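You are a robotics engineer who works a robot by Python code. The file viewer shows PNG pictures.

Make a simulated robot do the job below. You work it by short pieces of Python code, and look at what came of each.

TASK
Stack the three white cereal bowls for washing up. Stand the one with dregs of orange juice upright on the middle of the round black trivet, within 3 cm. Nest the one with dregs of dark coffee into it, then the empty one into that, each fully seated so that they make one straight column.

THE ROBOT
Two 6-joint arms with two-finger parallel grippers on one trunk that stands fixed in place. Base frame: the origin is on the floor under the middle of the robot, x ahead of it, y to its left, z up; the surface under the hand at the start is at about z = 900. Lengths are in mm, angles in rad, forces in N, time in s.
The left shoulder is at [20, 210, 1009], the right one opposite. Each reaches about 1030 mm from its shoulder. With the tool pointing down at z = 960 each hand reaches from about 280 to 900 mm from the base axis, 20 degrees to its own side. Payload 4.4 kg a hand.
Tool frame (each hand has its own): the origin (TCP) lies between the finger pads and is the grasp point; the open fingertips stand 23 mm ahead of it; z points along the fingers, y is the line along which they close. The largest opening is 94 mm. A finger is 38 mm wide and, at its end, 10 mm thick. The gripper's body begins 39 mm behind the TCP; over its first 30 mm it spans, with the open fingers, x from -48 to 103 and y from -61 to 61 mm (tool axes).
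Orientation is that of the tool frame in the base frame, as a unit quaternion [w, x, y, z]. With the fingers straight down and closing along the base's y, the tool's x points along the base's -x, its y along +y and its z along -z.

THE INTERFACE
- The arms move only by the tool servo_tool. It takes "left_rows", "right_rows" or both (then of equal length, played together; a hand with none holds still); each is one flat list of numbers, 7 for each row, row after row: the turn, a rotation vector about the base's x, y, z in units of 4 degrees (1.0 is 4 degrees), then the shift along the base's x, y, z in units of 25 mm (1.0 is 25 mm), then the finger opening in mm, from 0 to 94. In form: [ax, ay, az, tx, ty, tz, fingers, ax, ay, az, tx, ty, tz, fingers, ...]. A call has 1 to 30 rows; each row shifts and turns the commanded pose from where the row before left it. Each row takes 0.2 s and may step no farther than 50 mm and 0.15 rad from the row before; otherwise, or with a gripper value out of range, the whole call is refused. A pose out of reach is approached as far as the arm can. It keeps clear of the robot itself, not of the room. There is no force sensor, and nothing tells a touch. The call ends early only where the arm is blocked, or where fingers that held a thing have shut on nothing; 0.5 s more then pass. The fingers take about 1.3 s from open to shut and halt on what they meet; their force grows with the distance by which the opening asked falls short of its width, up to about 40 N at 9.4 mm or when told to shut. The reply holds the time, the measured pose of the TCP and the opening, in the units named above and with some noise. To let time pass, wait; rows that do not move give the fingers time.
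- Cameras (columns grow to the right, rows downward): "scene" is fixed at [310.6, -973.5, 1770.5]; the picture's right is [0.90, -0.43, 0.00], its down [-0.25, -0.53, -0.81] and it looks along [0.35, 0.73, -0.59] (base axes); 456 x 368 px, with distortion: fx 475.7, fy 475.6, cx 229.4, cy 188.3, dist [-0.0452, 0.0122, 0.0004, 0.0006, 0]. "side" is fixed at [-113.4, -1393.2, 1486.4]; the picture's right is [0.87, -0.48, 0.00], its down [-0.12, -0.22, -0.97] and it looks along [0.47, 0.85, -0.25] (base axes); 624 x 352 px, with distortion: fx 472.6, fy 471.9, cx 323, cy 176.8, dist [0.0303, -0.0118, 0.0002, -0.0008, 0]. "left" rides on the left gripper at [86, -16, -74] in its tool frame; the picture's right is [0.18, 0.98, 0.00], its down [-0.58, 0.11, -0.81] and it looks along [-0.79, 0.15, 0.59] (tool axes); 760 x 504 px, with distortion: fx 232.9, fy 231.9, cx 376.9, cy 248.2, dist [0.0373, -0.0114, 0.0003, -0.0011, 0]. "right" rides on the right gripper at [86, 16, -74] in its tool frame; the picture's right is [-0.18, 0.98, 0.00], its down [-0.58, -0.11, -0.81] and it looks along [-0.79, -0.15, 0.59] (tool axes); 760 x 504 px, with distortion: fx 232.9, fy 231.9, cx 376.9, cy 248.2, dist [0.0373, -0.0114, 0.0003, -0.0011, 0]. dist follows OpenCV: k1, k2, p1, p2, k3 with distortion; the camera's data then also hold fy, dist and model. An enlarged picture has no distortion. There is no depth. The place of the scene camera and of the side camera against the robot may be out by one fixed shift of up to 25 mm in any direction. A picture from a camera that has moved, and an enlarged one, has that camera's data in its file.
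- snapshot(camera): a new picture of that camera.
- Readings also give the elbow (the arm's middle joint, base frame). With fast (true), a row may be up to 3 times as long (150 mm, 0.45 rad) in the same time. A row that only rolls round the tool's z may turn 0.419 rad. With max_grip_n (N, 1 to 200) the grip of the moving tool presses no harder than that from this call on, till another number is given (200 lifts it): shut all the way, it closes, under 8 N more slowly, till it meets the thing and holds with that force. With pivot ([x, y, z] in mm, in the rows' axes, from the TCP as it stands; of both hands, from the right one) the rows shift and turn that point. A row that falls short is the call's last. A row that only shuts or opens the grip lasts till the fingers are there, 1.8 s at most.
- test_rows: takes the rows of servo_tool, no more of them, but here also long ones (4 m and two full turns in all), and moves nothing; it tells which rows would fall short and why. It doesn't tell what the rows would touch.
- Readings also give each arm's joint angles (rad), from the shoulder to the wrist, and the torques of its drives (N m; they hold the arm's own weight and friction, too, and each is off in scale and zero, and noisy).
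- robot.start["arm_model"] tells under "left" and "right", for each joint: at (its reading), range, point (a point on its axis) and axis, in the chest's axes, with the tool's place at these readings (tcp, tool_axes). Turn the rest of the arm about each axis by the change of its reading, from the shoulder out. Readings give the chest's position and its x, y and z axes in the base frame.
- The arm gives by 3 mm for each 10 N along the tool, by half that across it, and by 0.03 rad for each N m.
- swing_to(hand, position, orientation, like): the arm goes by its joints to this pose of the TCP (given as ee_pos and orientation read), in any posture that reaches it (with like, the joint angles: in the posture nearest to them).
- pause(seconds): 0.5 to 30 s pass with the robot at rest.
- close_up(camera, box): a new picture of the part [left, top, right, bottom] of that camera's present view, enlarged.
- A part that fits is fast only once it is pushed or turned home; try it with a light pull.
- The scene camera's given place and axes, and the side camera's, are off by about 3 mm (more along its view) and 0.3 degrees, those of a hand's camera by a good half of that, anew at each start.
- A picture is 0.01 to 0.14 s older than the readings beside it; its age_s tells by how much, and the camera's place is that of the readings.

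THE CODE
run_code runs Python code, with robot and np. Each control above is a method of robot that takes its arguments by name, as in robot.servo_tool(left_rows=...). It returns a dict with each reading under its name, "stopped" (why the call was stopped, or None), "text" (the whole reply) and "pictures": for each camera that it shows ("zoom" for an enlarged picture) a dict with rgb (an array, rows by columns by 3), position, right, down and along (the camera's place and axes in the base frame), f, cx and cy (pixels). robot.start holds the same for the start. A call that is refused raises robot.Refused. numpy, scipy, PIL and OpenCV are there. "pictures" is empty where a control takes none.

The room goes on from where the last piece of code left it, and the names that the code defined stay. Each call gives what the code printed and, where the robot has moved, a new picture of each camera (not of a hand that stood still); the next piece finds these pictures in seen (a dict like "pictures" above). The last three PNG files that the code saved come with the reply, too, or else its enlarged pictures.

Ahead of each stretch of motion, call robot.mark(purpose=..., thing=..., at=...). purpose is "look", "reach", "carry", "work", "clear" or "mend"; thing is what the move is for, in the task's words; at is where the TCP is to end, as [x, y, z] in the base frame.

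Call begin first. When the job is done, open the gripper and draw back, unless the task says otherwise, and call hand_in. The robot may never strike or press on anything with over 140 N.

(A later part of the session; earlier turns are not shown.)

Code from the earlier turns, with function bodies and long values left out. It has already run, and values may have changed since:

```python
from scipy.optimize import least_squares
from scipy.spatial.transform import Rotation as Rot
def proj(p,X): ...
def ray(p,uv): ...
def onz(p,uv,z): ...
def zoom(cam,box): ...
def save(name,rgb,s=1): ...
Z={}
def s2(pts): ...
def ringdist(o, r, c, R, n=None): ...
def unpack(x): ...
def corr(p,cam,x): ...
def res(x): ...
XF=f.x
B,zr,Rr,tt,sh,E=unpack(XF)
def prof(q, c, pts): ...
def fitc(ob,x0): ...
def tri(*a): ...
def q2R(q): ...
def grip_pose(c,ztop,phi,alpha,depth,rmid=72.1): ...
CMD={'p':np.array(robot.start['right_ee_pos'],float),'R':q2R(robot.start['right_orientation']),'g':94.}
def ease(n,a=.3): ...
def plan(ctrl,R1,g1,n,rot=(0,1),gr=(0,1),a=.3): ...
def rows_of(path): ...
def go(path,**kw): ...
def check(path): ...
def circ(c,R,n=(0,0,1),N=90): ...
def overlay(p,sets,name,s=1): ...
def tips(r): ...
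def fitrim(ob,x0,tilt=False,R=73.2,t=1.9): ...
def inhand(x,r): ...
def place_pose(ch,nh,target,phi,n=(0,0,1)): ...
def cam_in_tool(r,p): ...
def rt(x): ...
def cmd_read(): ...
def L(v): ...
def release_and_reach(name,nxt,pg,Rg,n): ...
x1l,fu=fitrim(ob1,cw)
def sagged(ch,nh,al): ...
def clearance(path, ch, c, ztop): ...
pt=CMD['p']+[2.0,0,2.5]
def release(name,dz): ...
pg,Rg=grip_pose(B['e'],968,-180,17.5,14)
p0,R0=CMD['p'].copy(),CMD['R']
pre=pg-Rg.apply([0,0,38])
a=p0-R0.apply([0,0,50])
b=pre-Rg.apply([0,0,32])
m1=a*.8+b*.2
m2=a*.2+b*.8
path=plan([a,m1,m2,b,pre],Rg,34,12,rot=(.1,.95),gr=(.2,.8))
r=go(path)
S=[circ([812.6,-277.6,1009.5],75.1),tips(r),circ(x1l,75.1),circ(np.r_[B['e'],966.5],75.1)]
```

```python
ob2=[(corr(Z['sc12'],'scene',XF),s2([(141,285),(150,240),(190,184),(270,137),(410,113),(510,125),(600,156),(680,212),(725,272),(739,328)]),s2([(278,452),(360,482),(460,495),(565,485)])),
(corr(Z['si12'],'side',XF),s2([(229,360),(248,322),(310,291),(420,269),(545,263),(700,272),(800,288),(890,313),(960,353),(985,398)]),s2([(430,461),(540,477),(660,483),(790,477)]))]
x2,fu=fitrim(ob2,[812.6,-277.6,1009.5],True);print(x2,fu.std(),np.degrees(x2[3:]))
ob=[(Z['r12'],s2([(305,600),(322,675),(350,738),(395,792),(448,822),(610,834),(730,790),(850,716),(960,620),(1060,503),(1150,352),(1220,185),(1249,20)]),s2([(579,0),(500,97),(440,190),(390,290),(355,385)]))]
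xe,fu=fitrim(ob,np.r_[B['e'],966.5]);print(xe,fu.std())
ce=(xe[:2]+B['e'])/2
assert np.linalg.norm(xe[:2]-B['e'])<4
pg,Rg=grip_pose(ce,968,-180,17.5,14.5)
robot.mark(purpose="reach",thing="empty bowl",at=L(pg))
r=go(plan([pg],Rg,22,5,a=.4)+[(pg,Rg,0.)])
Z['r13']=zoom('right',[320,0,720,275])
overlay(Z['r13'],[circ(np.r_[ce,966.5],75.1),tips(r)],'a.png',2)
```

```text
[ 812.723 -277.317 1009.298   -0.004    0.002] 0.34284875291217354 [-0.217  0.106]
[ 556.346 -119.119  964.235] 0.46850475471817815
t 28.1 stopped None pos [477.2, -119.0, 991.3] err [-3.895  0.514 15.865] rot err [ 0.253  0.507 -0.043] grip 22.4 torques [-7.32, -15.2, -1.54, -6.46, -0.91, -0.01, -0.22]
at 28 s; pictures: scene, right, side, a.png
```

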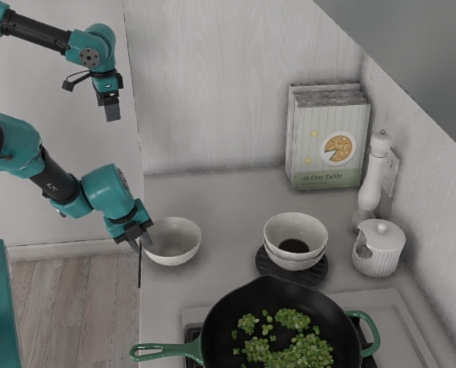

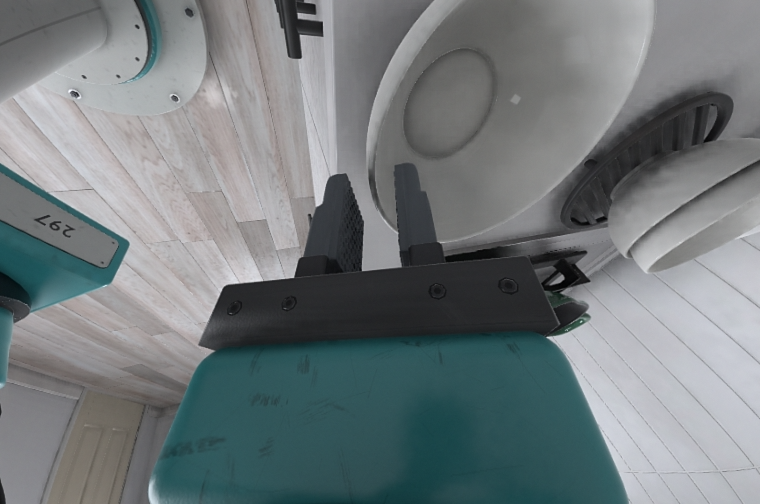

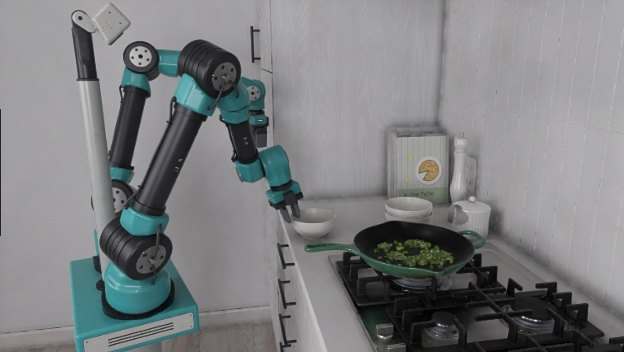

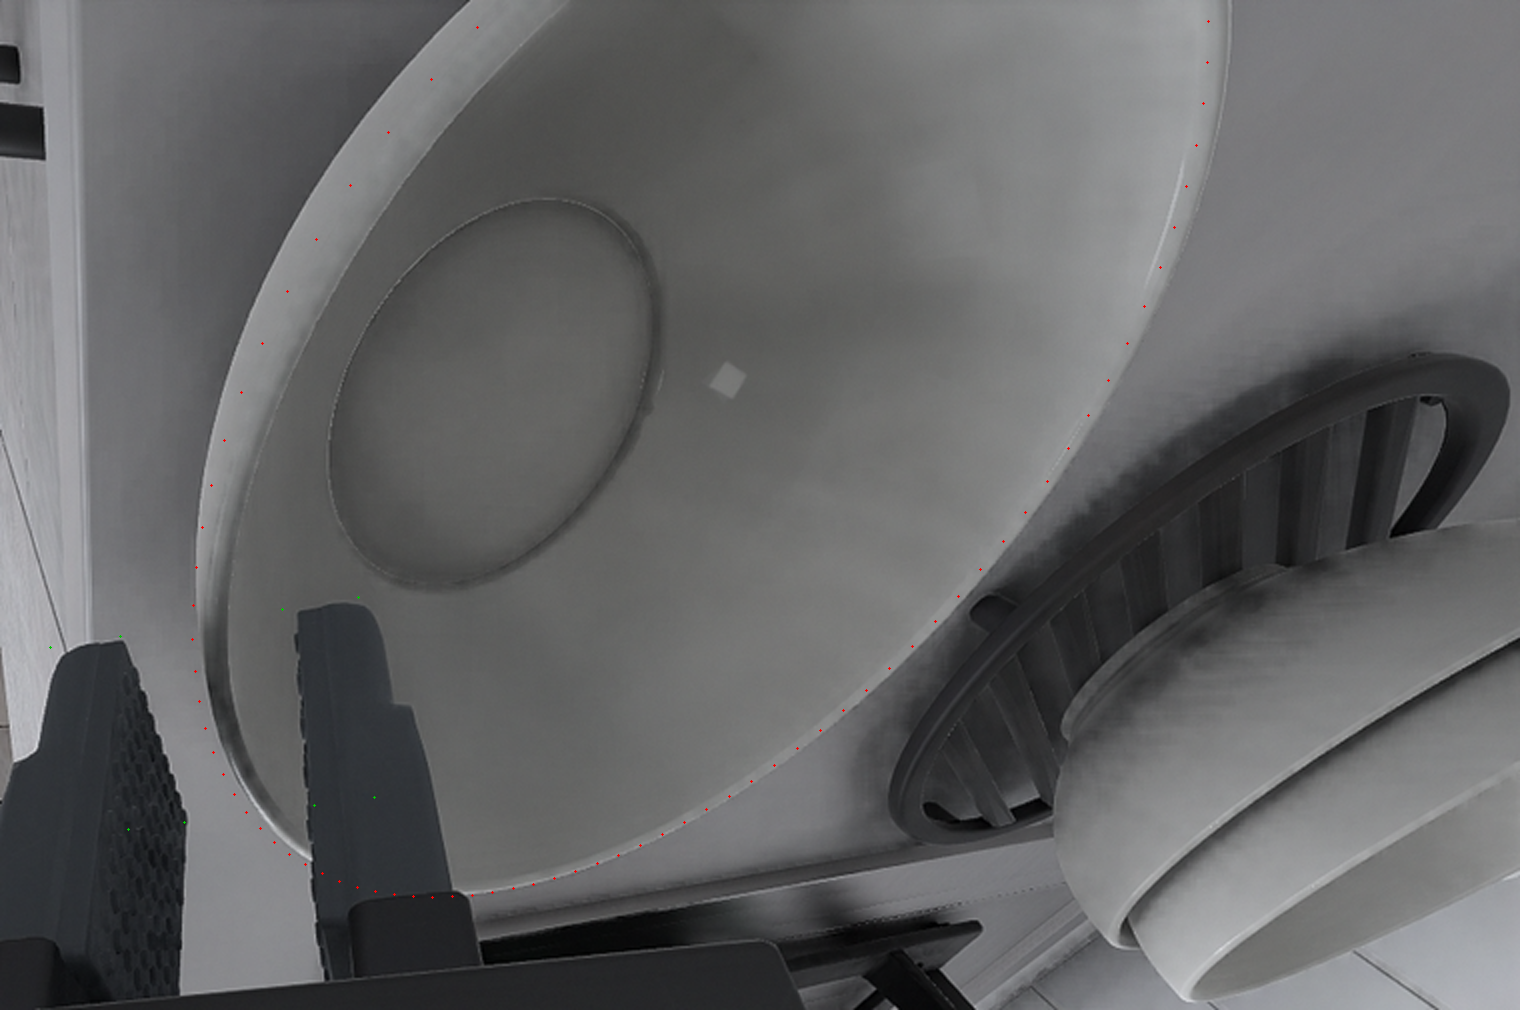

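```python
print(r['text'])
```

```text
time_s: 28.1
left_ee_pos: [518.6, 264.1, 1160.5]
left_orientation: [0.0, 0.0, 1.0, -0.001]
left_grip_width: 94.0
left_joint angles: [-0.253, 0.22, 0.0, 1.852, -0.365, 1.183, 0.41]
left_joint torques: [-6.91, -16.51, -0.4, -9.19, -1.12, 0.11, -0.15]
left_elbow: [157.3, 330.3, 1442.3]
right_ee_pos: [477.2, -119.0, 991.3]
right_orientation: [0.103, 0.7, 0.699, 0.106]
right_grip_width: 22.4
right_joint angles: [-0.384, 0.356, 0.0, 2.438, -1.19, 0.459, 3.018]
right_joint torques: [-7.32, -15.2, -1.54, -6.46, -0.91, -0.01, -0.22]
right_elbow: [208.6, -282.4, 1432.0]
right hand out of reach, approached as far as the arm can: row 4 (row 4: joint 6 at its end (1 is at the shoulder); short by 12.0 mm and 0.017 rad)
right joints allow a turn about the tool's z of: [0.0, -5.934]
chest position: [-0.1, -0.2, 1008.2]
chest axes: [[1.0, 0.0, 0.0], [0.0, 1.0, 0.0], [0.0, 0.0, 1.0]]
at 28 s; pictures: none, as the robot has not moved
```

```python
AM=robot.start['arm_model']['right']; CH=np.array(robot.start['chest position'])
def fk(q):
    p=np.array(AM['tcp'],float); M=np.array(AM['tool_axes'],float).T
    for i in range(6,-1,-1):
        ax=np.array(AM['axis'][i],float)
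        if not ax.any(): continue
        Rr=Rot.from_rotvec(ax/np.linalg.norm(ax)*(q[i]-AM['at'][i])).as_matrix(); o=np.array(AM['point'][i])
        p=o+Rr@(p-o); M=Rr@M
    return p+CH,Rot.from_matrix(M)
def ik(p,R,q0):
    def f(q):
        a,b=fk(q); return np.r_[a-p,300*(b*R.inv()).as_rotvec(),q[2]]
    return least_squares(f,q0,method='lm').x
q=np.array(r['right_joint angles']); print(fk(q)[0])
for ph in(-180,-170,-165,-160,-155,-150):
    print(ph,[ik(grip_pose(ce,968,ph,17.5,14.5)[0]+[0,0,dz],grip_pose(ce,968,ph,17.5,14.5)[1],q) for dz in(0,40)])
print(robot.test_rows(right_rows=[0,0,0,0,0,0,22])['text'])
print(robot.test_rows(right_rows=[0,0,0,0,0,-.4,22])['text'])
print(robot.test_rows(right_rows=[0,0,0,0,0,.2,22])['text'])
print(cam_in_tool(r,Z['r13']))
```

```text
[ 478.373 -120.081  990.882]
-180 [array([-0.353,  0.385,  0.   ,  2.455, -1.321,  0.438,  3.125]), array([-0.422,  0.322,  0.   ,  2.399, -1.057,  0.505,  2.902])]
-170 [array([-0.307,  0.364,  0.   ,  2.46 , -1.304,  0.376,  2.896]), array([-0.383,  0.301,  0.   ,  2.401, -1.004,  0.452,  2.646])]
-165 [array([-0.289,  0.357,  0.   ,  2.456, -1.266,  0.349,  2.756]), array([-0.365,  0.295,  0.   ,  2.394, -0.954,  0.431,  2.496])]
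-160 [array([-0.274,  0.352,  0.   ,  2.448, -1.203,  0.325,  2.595]), array([-0.349,  0.29 ,  0.   ,  2.382, -0.887,  0.416,  2.331])]
-155 [array([-0.263,  0.349,  0.   ,  2.433, -1.109,  0.308,  2.408]), array([-0.335,  0.288,  0.   ,  2.363, -0.804,  0.408,  2.153])]
-150 [array([-0.257,  0.349,  0.   ,  2.41 , -0.985,  0.299,  2.194]), array([-0.321,  0.289,  0.   ,  2.34 , -0.71 ,  0.407,  1.964])]
every row is in reach
every row is in reach
every row is in reach
{'position': array([ 85.436,  17.218, -75.384]), 'right': array([-0.184,  0.983,  0.   ]), 'down': array([-0.581, -0.109, -0.806]), 'along': array([-0.793, -0.149,  0.591])}
at 28 s; pictures: scene, side
```

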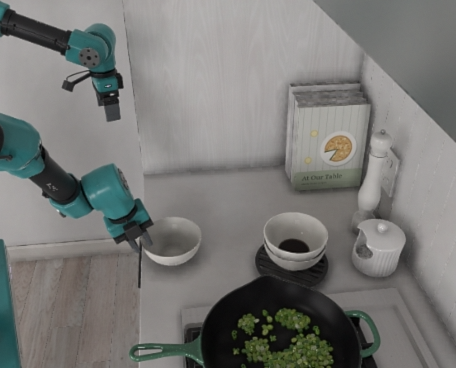

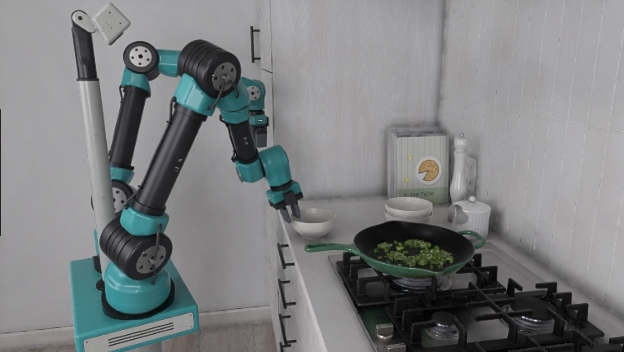

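```python
Rn=q2R(r['right_orientation'])
pn=(np.array(r['right_ee_pos'])+fk(q)[0]+Z['r13']['position']-Rn.apply([86.8,15.7,-76.2]))/3
CMD.update(p=pn,R=Rn,g=22.)
pg,Rg=grip_pose(ce+[.4,0],968,-167,17.5,14.5)
path=plan([pg],Rg,22,4,a=.4)
check(path)
robot.mark(purpose="reach",thing="empty bowl",at=L(pg))
r=go(path); print(r['right_joint angles'],[l for l in r['text'].split('\n') if 'reach' in l])
e=np.array(r['right_ee_pos'])-pg
if np.linalg.norm(e)<3.2:
    r=go([(pg,Rg,0.)])
Z['r13']=zoom('right',[320,0,720,275])
Z['si13']=zoom('side',[270,185,350,240])
S=[circ(np.r_[ce,966.5],75.1),tips(r)]
overlay(Z['r13'],S,'a.png',2);overlay(corr(Z['si13'],'side',XF),S,'b.png',2)
```

```text
max step 8.610389126369808 0.08392071636630168
every row is in reach
t 29.2 stopped None pos [481.8, -137.0, 975.1] err [-1.619 -0.598 -0.335] rot err [-0.124  0.049  0.044] grip 22.4 torques [-7.58, -16.29, -1.32, -6.59, -0.67, 0.01, -0.28]
[-0.293, 0.36, 0.0, 2.459, -1.283, 0.36, 2.81] []
t 30.0 stopped None pos [482.0, -137.6, 977.0] err [-1.419 -1.198  1.565] rot err [ 0.123 -0.003  0.079] grip 5.9 torques [-6.28, -15.5, -1.25, -4.98, -0.52, 0.34, -0.34]
at 30 s; pictures: scene, right, side, a.png, b.png
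```

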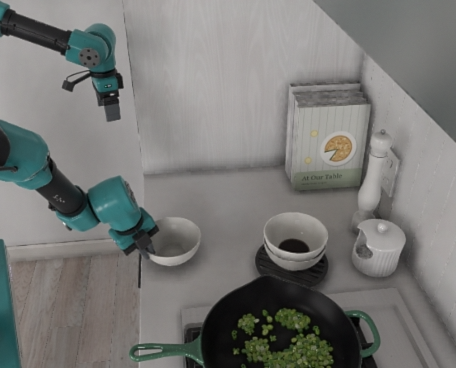

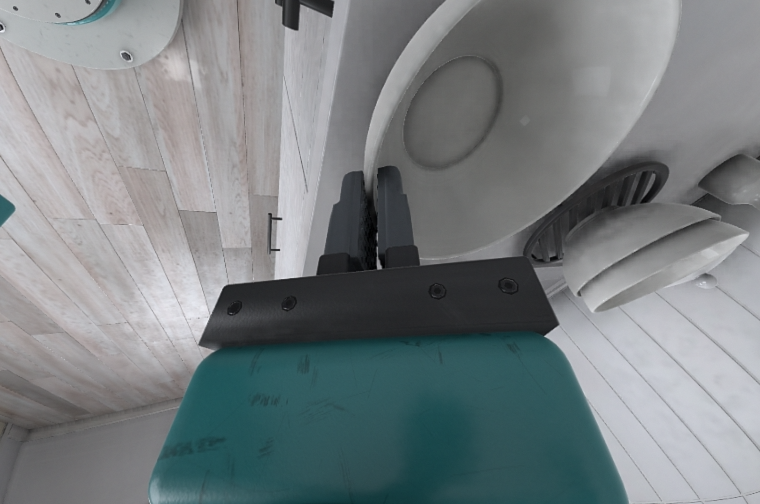

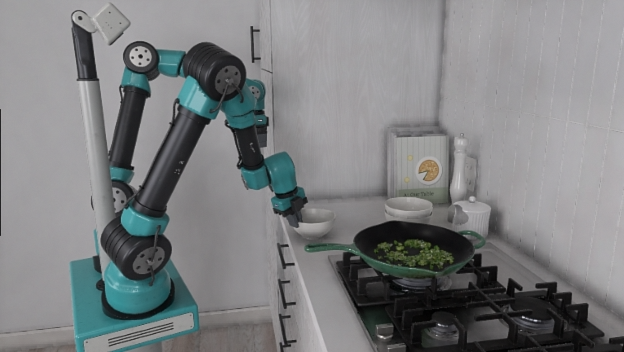

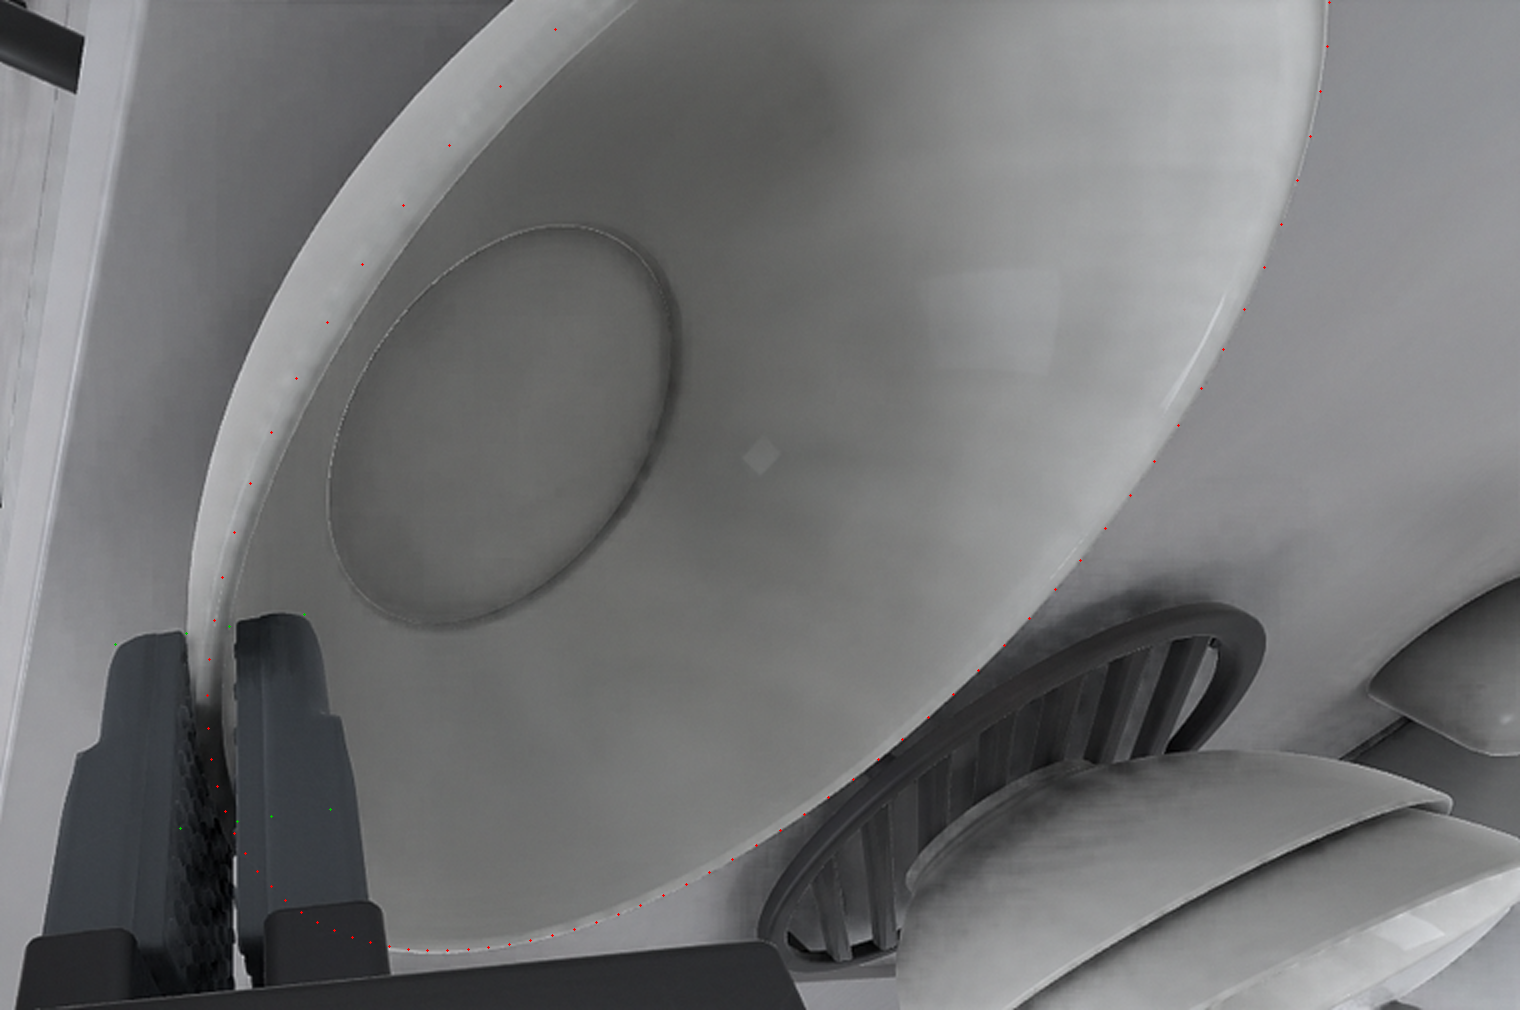

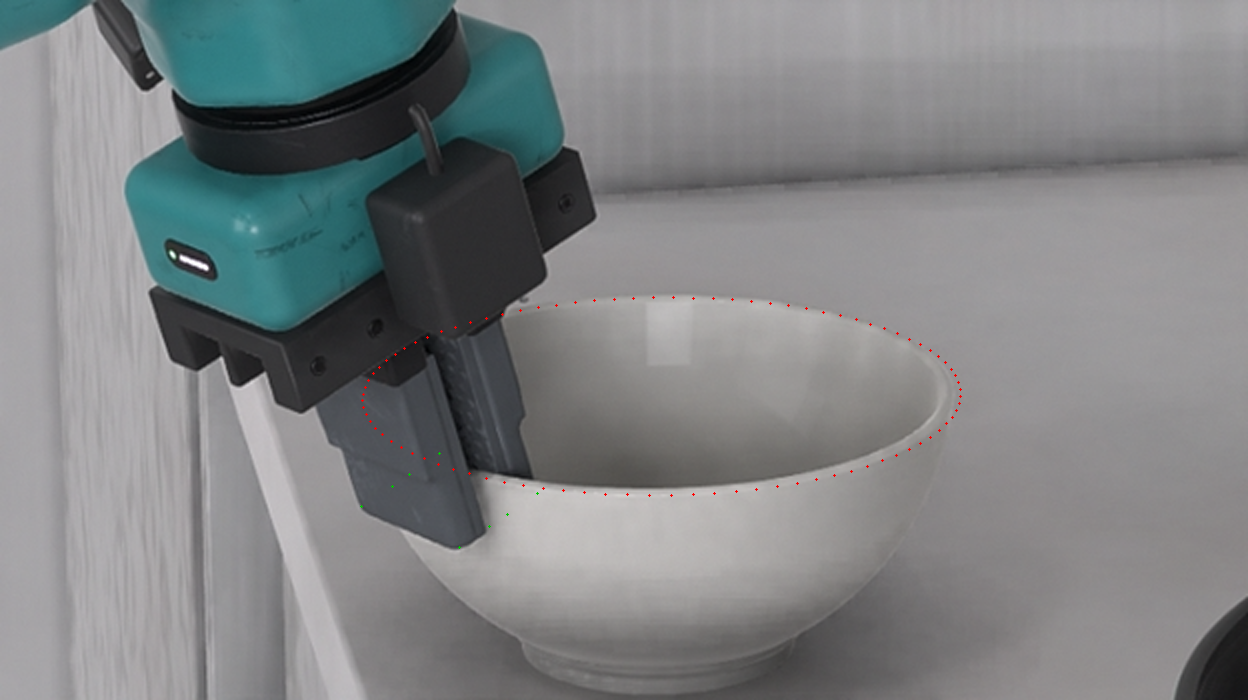

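```python
ob=[(Z['r13'],s2([(440,954),(560,938),(700,879),(830,796),(930,715),(1030,616),(1130,492),(1200,385),(1265,258),(1310,135),(1329,20)]),s2([(639,0),(540,86),(450,177),(380,268),(320,360),(270,465)]))]
x,fu=fitrim(ob,np.r_[ce,966.5],True);print(x,fu.std()); ch,nh=inhand(x,r)
ch,nh=sagged(ch,nh,18.3)
T3=np.array([812.7,-277.4,1009.4+25])
pt,Rt=place_pose(ch,nh,T3,-180)
hov=pt+[0,0,16]; p0=CMD['p']
path=plan([p0+[0,0,85],p0+[50,-25,145],hov+[-75,40,72],hov+[0,0,60],hov],Rt,0,19,rot=(.2,.9))
print(np.array([p+R.apply(ch) for p,R,_ in path]))
c1=clearance(path,ch,T3,1011.3);print(c1)
Q=np.array([ik(p,R,np.array(r['right_joint angles'])) for p,R,_ in path]);print(Q.min(0),Q.max(0))
assert c1[:-3].min()>13 and Q[:,6].max()<2.95
robot.mark(purpose="carry",thing="empty bowl",at=L(pt))
r=go(path)
Z['r14']=zoom('right',[320,0,720,275])
Z['si14']=zoom('side',[375,176,445,221])
Z['sc14']=zoom('scene',[250,195,345,275])
S=[circ(T3+[0,0,16],75.1),tips(r),circ(x2[:3],75.1)]
overlay(Z['r14'],S,'a.png',2);overlay(corr(Z['si14'],'side',XF),S,'b.png',2);overlay(corr(Z['sc14'],'scene',XF),S,'c.png',2)
```

```text
[ 553.05  -119.329  966.853    0.001   -0.006] 0.21620585626512193
centre in tool [ 1.698 66.878 31.771] normal [-0.004  0.3   -0.954] alpha 17.486619105052988 side lean -0.24132910122214465
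[[ 554.574 -118.235  966.049]
 [ 554.682 -118.289  973.932]
 [ 555.39  -118.645  989.435]
 [ 557.897 -119.917 1011.993]
 [ 564.33  -123.222 1039.04 ]
 [ 577.406 -130.662 1065.638]
 [ 597.549 -142.676 1086.248]
 [ 621.881 -157.692 1099.822]
 [ 647.728 -174.195 1108.555]
 [ 674.17  -191.378 1113.821]
 [ 700.839 -208.764 1116.507]
 [ 727.59  -226.018 1117.211]
 [ 754.371 -242.855 1116.075]
 [ 780.48  -258.76  1110.229]
 [ 800.832 -270.872 1095.073]
 [ 809.993 -275.951 1075.129]
 [ 812.356 -277.217 1059.935]
 [ 812.689 -277.394 1052.131]
 [ 812.7   -277.4   1050.4  ]]
[158.878 156.822 153.321 149.267 145.071 136.779 122.393 103.384  84.343  65.164  45.026  39.411  38.275  32.462  29.69   23.826  15.966  11.316
  10.317]
[-0.409  0.244  0.     1.471 -1.267  0.362  1.937] [-0.109  0.618  0.     2.455 -0.503  0.88   2.8  ]
t 34.1 stopped None pos [738.3, -280.5, 1060.8] err [-0.837 -1.453  0.26 ] rot err [-0.29   0.069  0.25 ] grip 5.9 torques [-12.66, -30.65, -1.34, -11.02, -1.51, -0.6, -0.31]
at 34 s; pictures: scene, right, side, a.png, b.png, c.png
```

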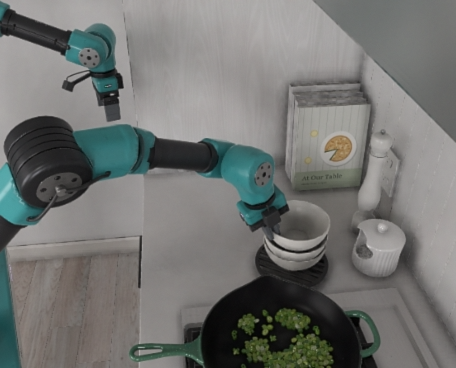

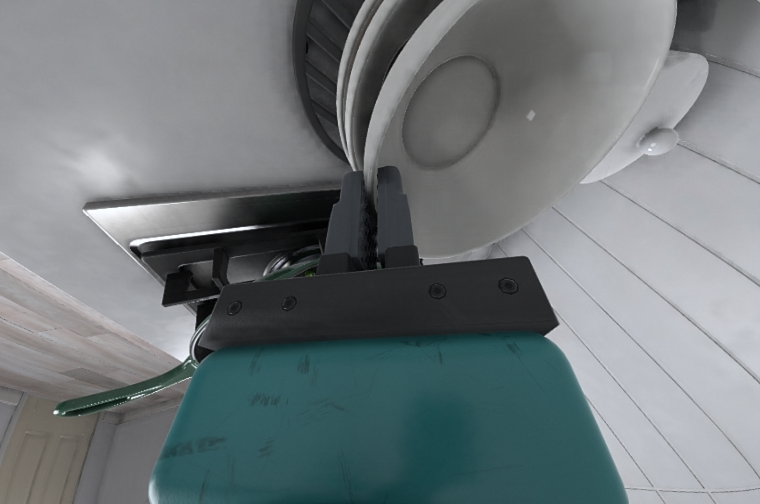

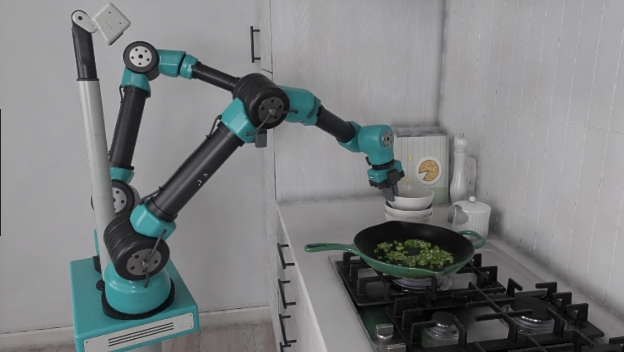

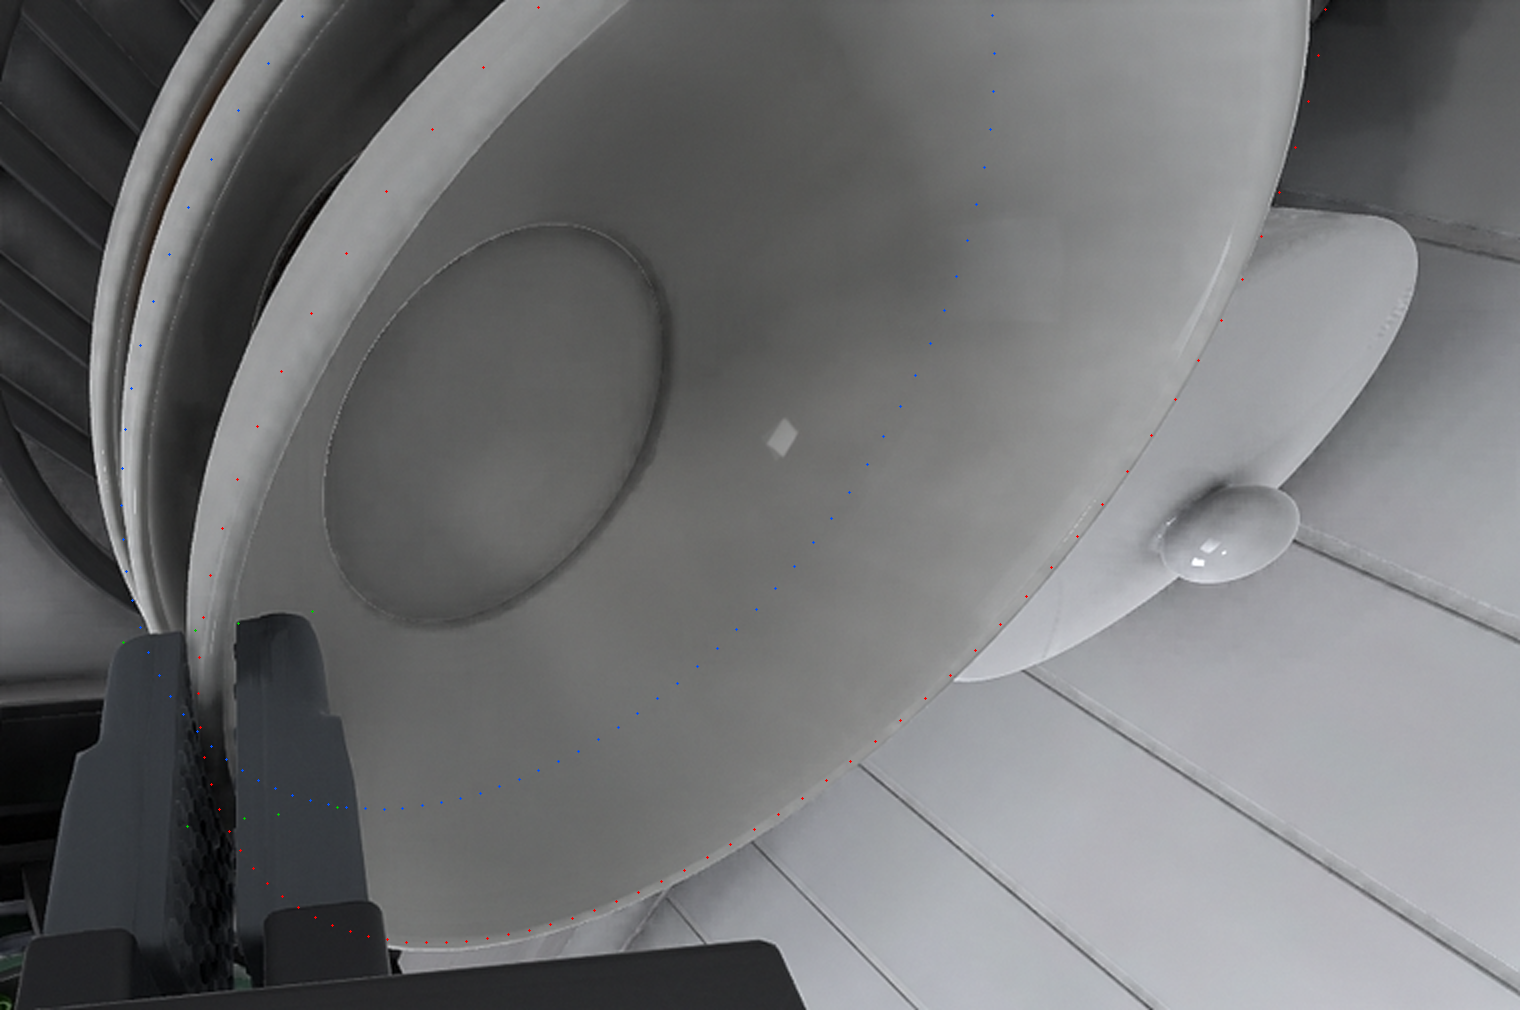

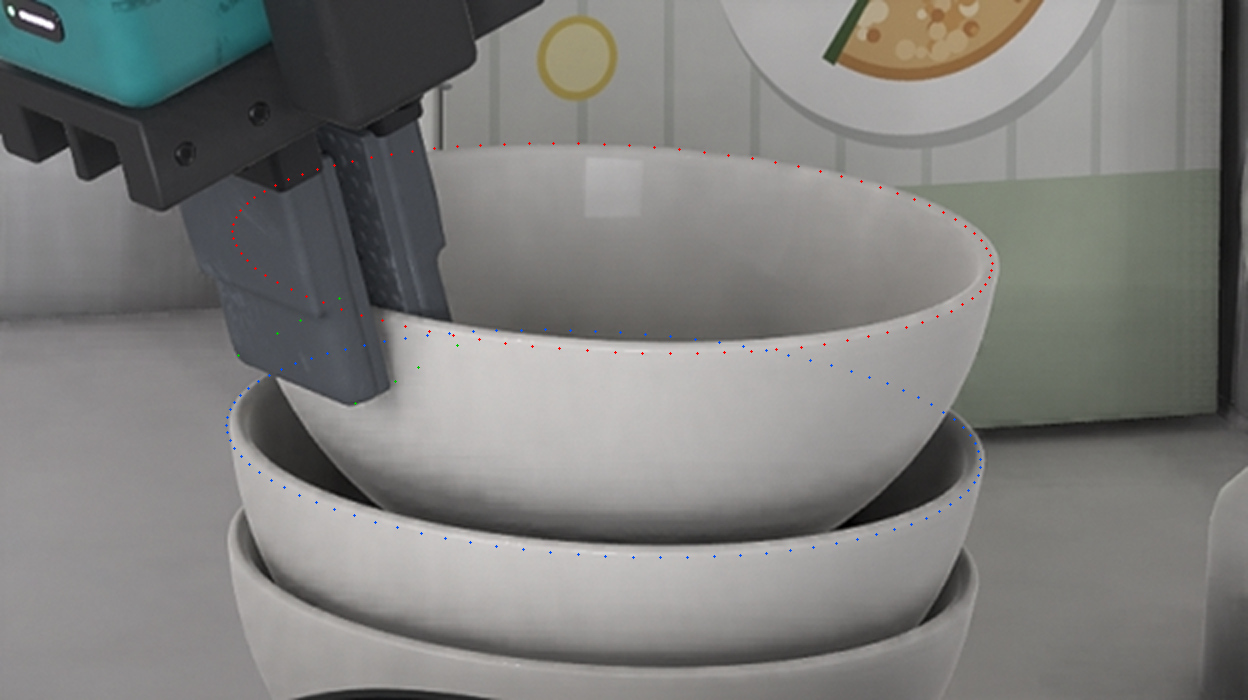

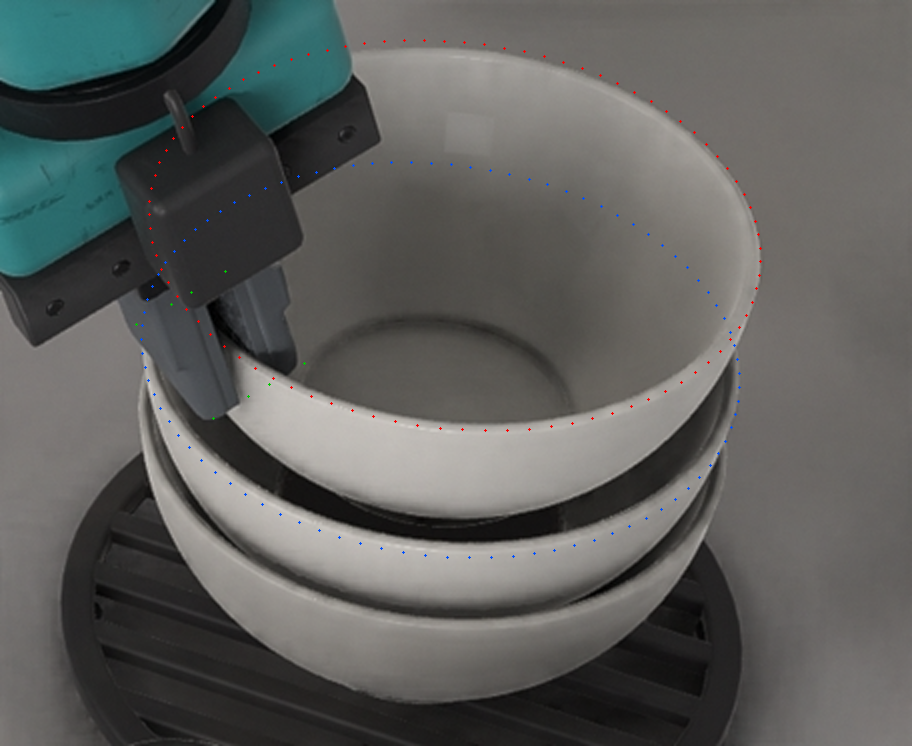

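```python
obh=[(Z['r14'],s2([(440,952),(560,932),(670,887),(755,841),(860,764),(953,680),(1040,590),(1130,470),(1200,358),(1270,207),(1298,110),(1311,15)]),s2([(630,0),(540,80),(450,172),(380,262),(320,355),(270,460)]))]
obf=[(corr(Z['sc14'],'scene',XF),s2([(355,53),(430,46),(530,58),(620,90),(700,145),(748,207),(761,265)]),s2([(305,385),(380,412),(470,423),(575,414)])),
(corr(Z['si14'],'side',XF),s2([(440,150),(570,144),(700,152),(800,166),(900,189),(975,227),(999,266)]),s2([(455,321),(560,336),(680,340),(800,335)]))]
for ob in(obh,obh+obf,obf):
    x,fu=fitrim(ob,T3+[0,0,16],True);print(x,fu.std(),np.degrees(x[3:]))
```

```text
[ 810.552 -278.661 1050.502   -0.007    0.004] 0.1720154710005586 [-0.374  0.252]
[ 811.564 -279.058 1049.843   -0.005    0.015] 0.44220393278808323 [-0.269  0.837]
[ 810.843 -280.799 1050.763    0.003    0.012] 0.26573905475218873 [0.183 0.683]
at 34 s; pictures: none, as the robot has not moved
```

```python
ch,nh=inhand(np.array([811.0,-279.8,1050.6,-.001,.009]),cmd_read())
pt,Rt=place_pose(ch,nh,T3+[0,0,-1.8],-180)
robot.mark(purpose="carry",thing="empty bowl",at=L(pt))
r=go(plan([pt+[0,0,8],pt],Rt,0,5,rot=(0,.7),a=.45))
Z['si15']=zoom('side',[375,176,445,221])
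Z['sc15']=zoom('scene',[250,195,345,275])
S=[circ(T3,75.1),tips(r),circ(x2[:3],75.1)]
overlay(corr(Z['si15'],'side',XF),S,'b.png',2);overlay(corr(Z['sc15'],'scene',XF),S,'c.png',2)
```

```text
centre in tool [-0.703 65.107 32.005] normal [ 0.005  0.313 -0.95 ] alpha 18.242643340124246 side lean 0.27431189980876686
t 35.4 stopped None pos [740.9, -277.7, 1042.9] err [ 0.054 -0.945  0.282] rot err [-0.153 -0.163  0.258] grip 5.9 torques [-11.94, -29.24, -1.33, -9.71, -1.6, -0.41, -0.15]
at 35 s; pictures: scene, right, side, b.png, c.png
```

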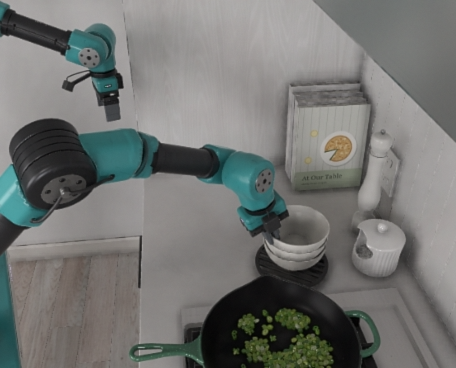

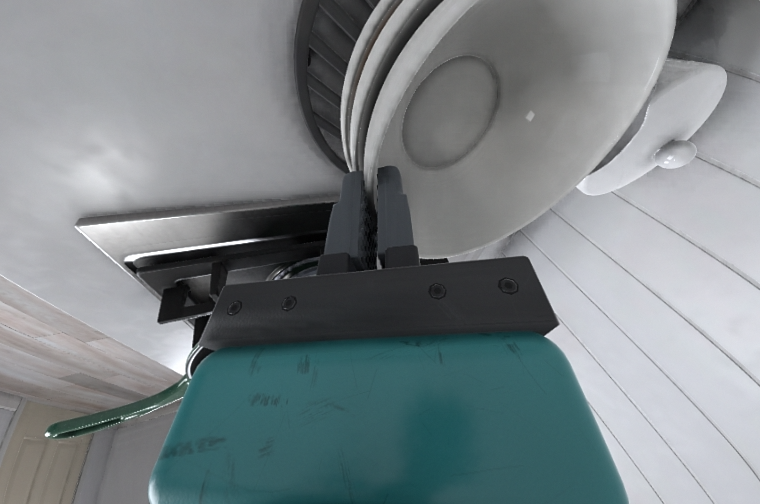

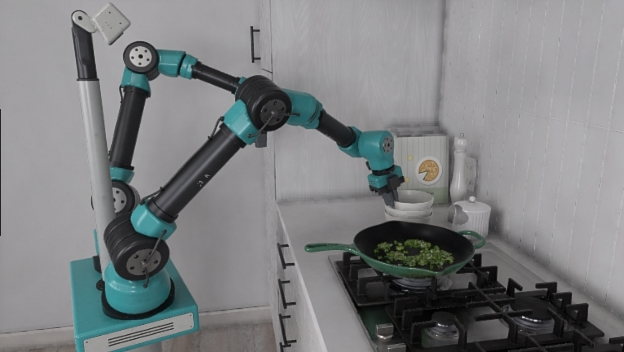

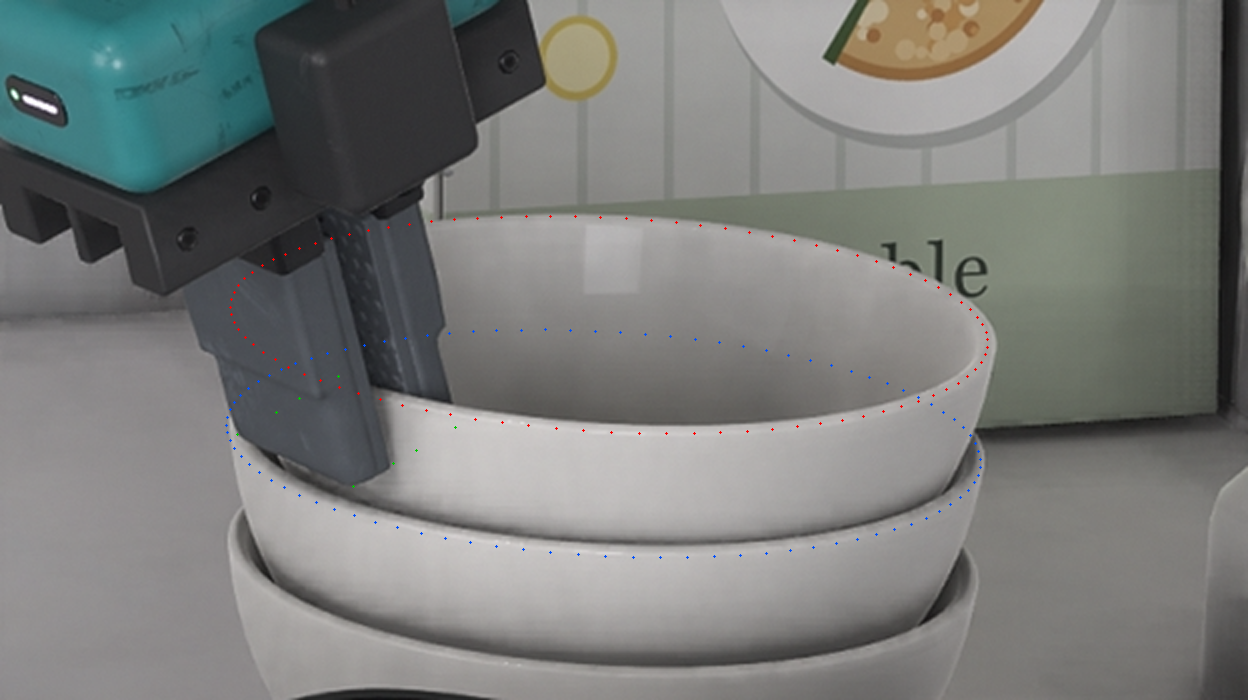

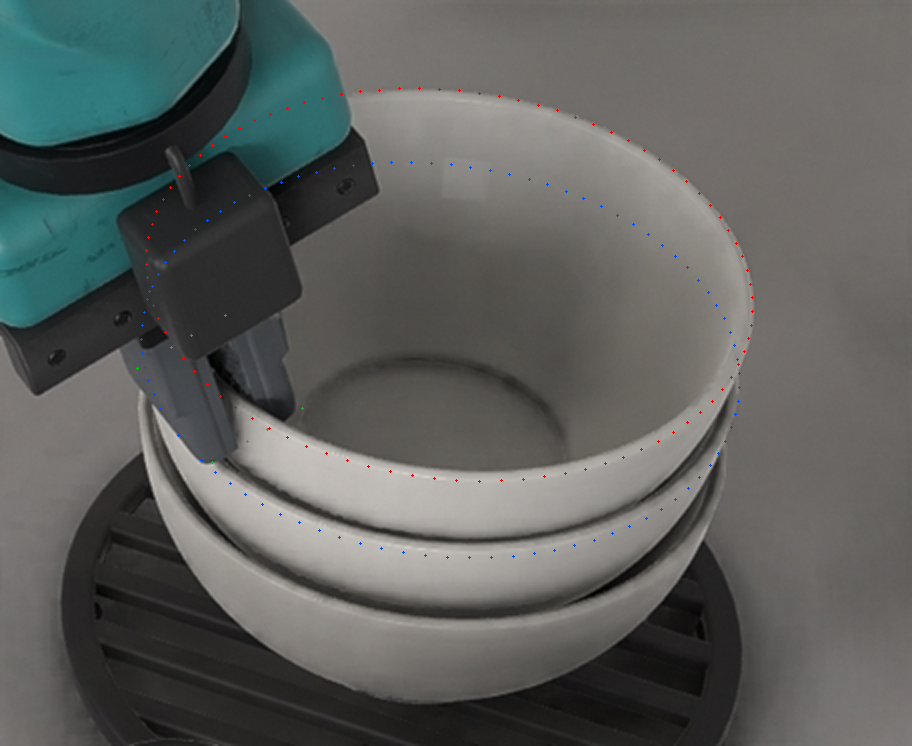

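```python
r=release("empty bowl",0)
Z['si16']=zoom('side',[375,176,445,221])
Z['sc16']=zoom('scene',[250,195,345,275])
overlay(corr(Z['si16'],'side',XF),S,'b.png',2);overlay(corr(Z['sc16'],'scene',XF),S,'c.png',2)
```

```text
t 35.9 stopped None pos [740.1, -280.0, 1041.6] err [-0.746 -3.245 -1.018] rot err [-0.153 -0.163  0.258] grip 22.0 torques [-11.92, -28.84, -1.72, -9.13, -1.33, -0.3, -0.22]
at 36 s; pictures: scene, right, side, b.png, c.png
```

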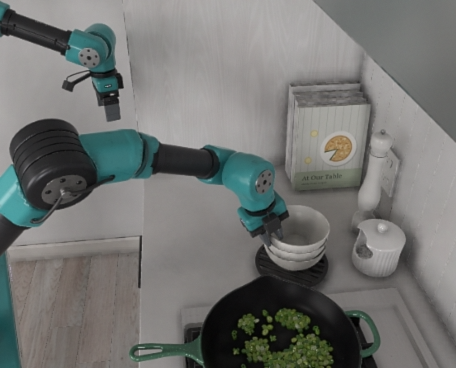

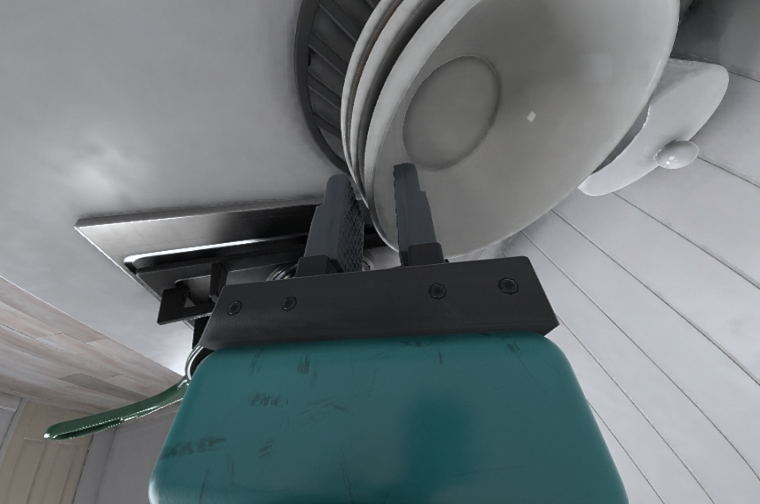

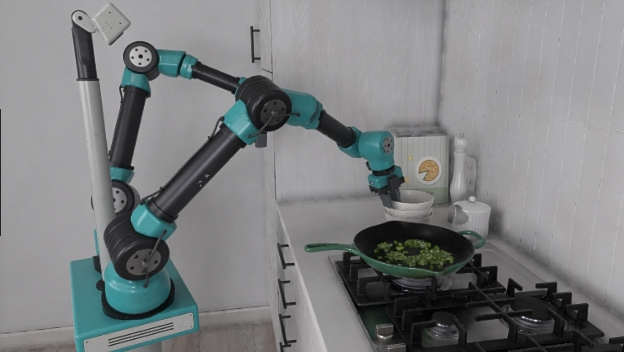

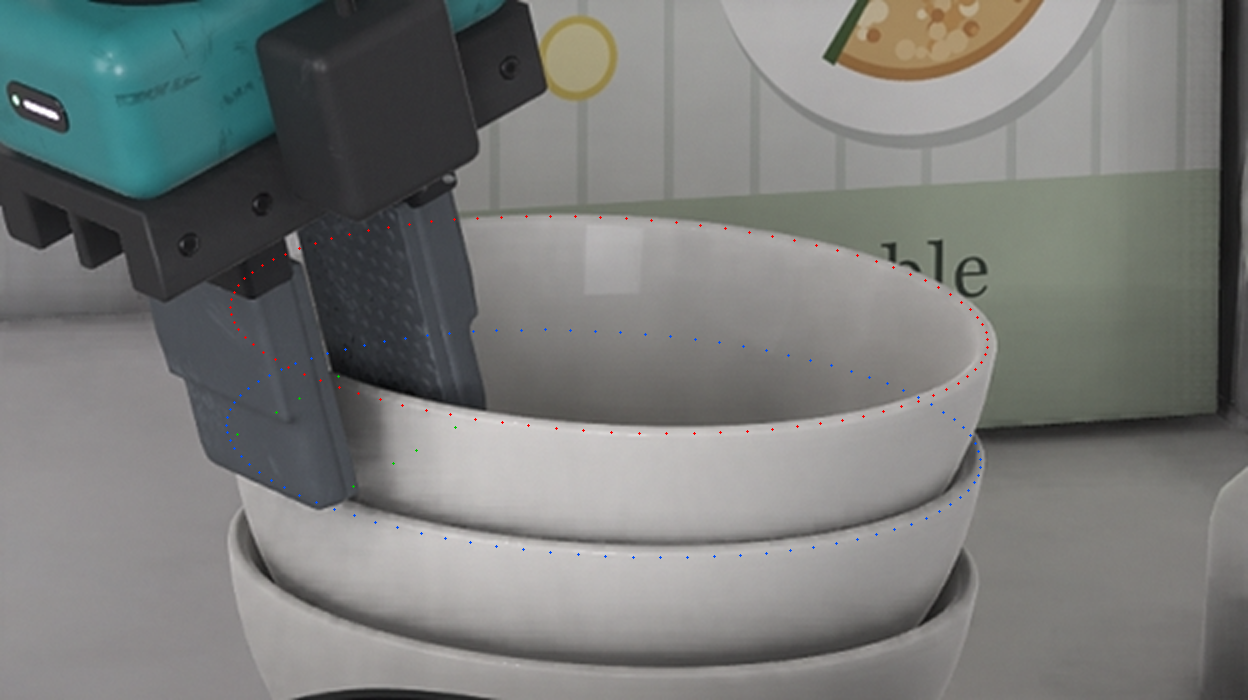

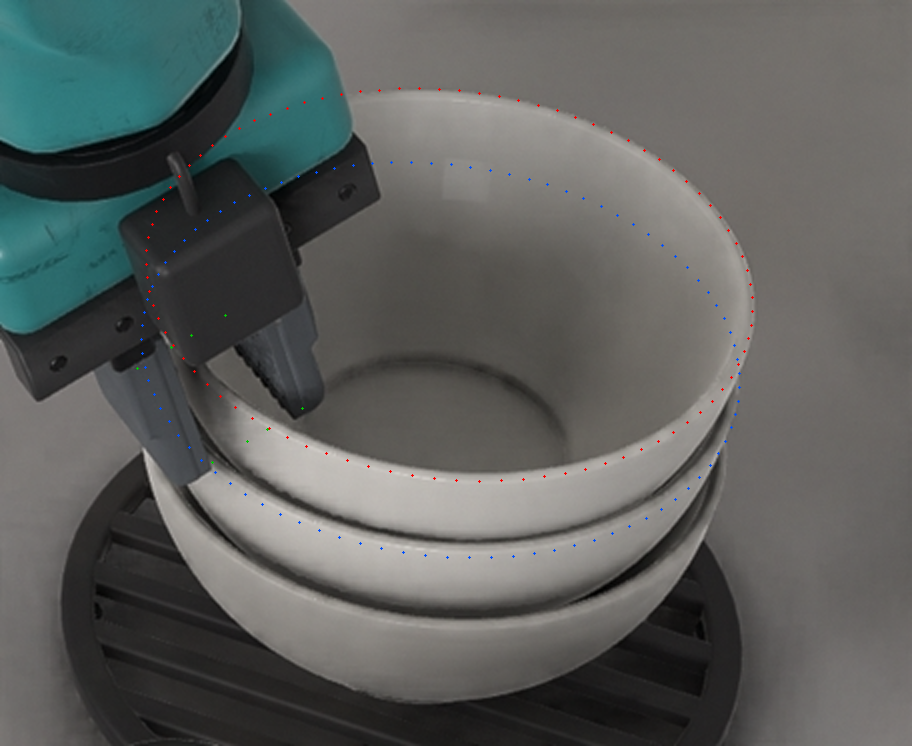

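```python
p0,R0=CMD['p'].copy(),CMD['R']
end=np.array([610,-255,1150.])
path=plan([p0-R0.apply([0,0,55]),p0-R0.apply([0,0,95]),end],R0,94,9,gr=(.2,1))
robot.mark(purpose="clear",thing="stack of bowls",at=L(end))
r=go(path)
Z['si17']=zoom('side',[375,176,445,221])
Z['sc17']=zoom('scene',[245,198,350,290])
Z['l17']=zoom('left',[0,150,170,290])
save('a.png',Z['si17']['rgb'],2);save('b.png',Z['sc17']['rgb'],2);save('c.png',Z['l17']['rgb'],1)
```

```text
t 38.1 stopped None pos [608.1, -254.2, 1150.0] err [-1.9  0.8  0. ] rot err [-0.406 -0.07   0.299] grip 93.9 torques [-8.1, -17.52, -1.31, -9.96, -1.25, -0.12, -0.31]
at 38 s; pictures: scene, right, side, a.png, b.png, c.png
```

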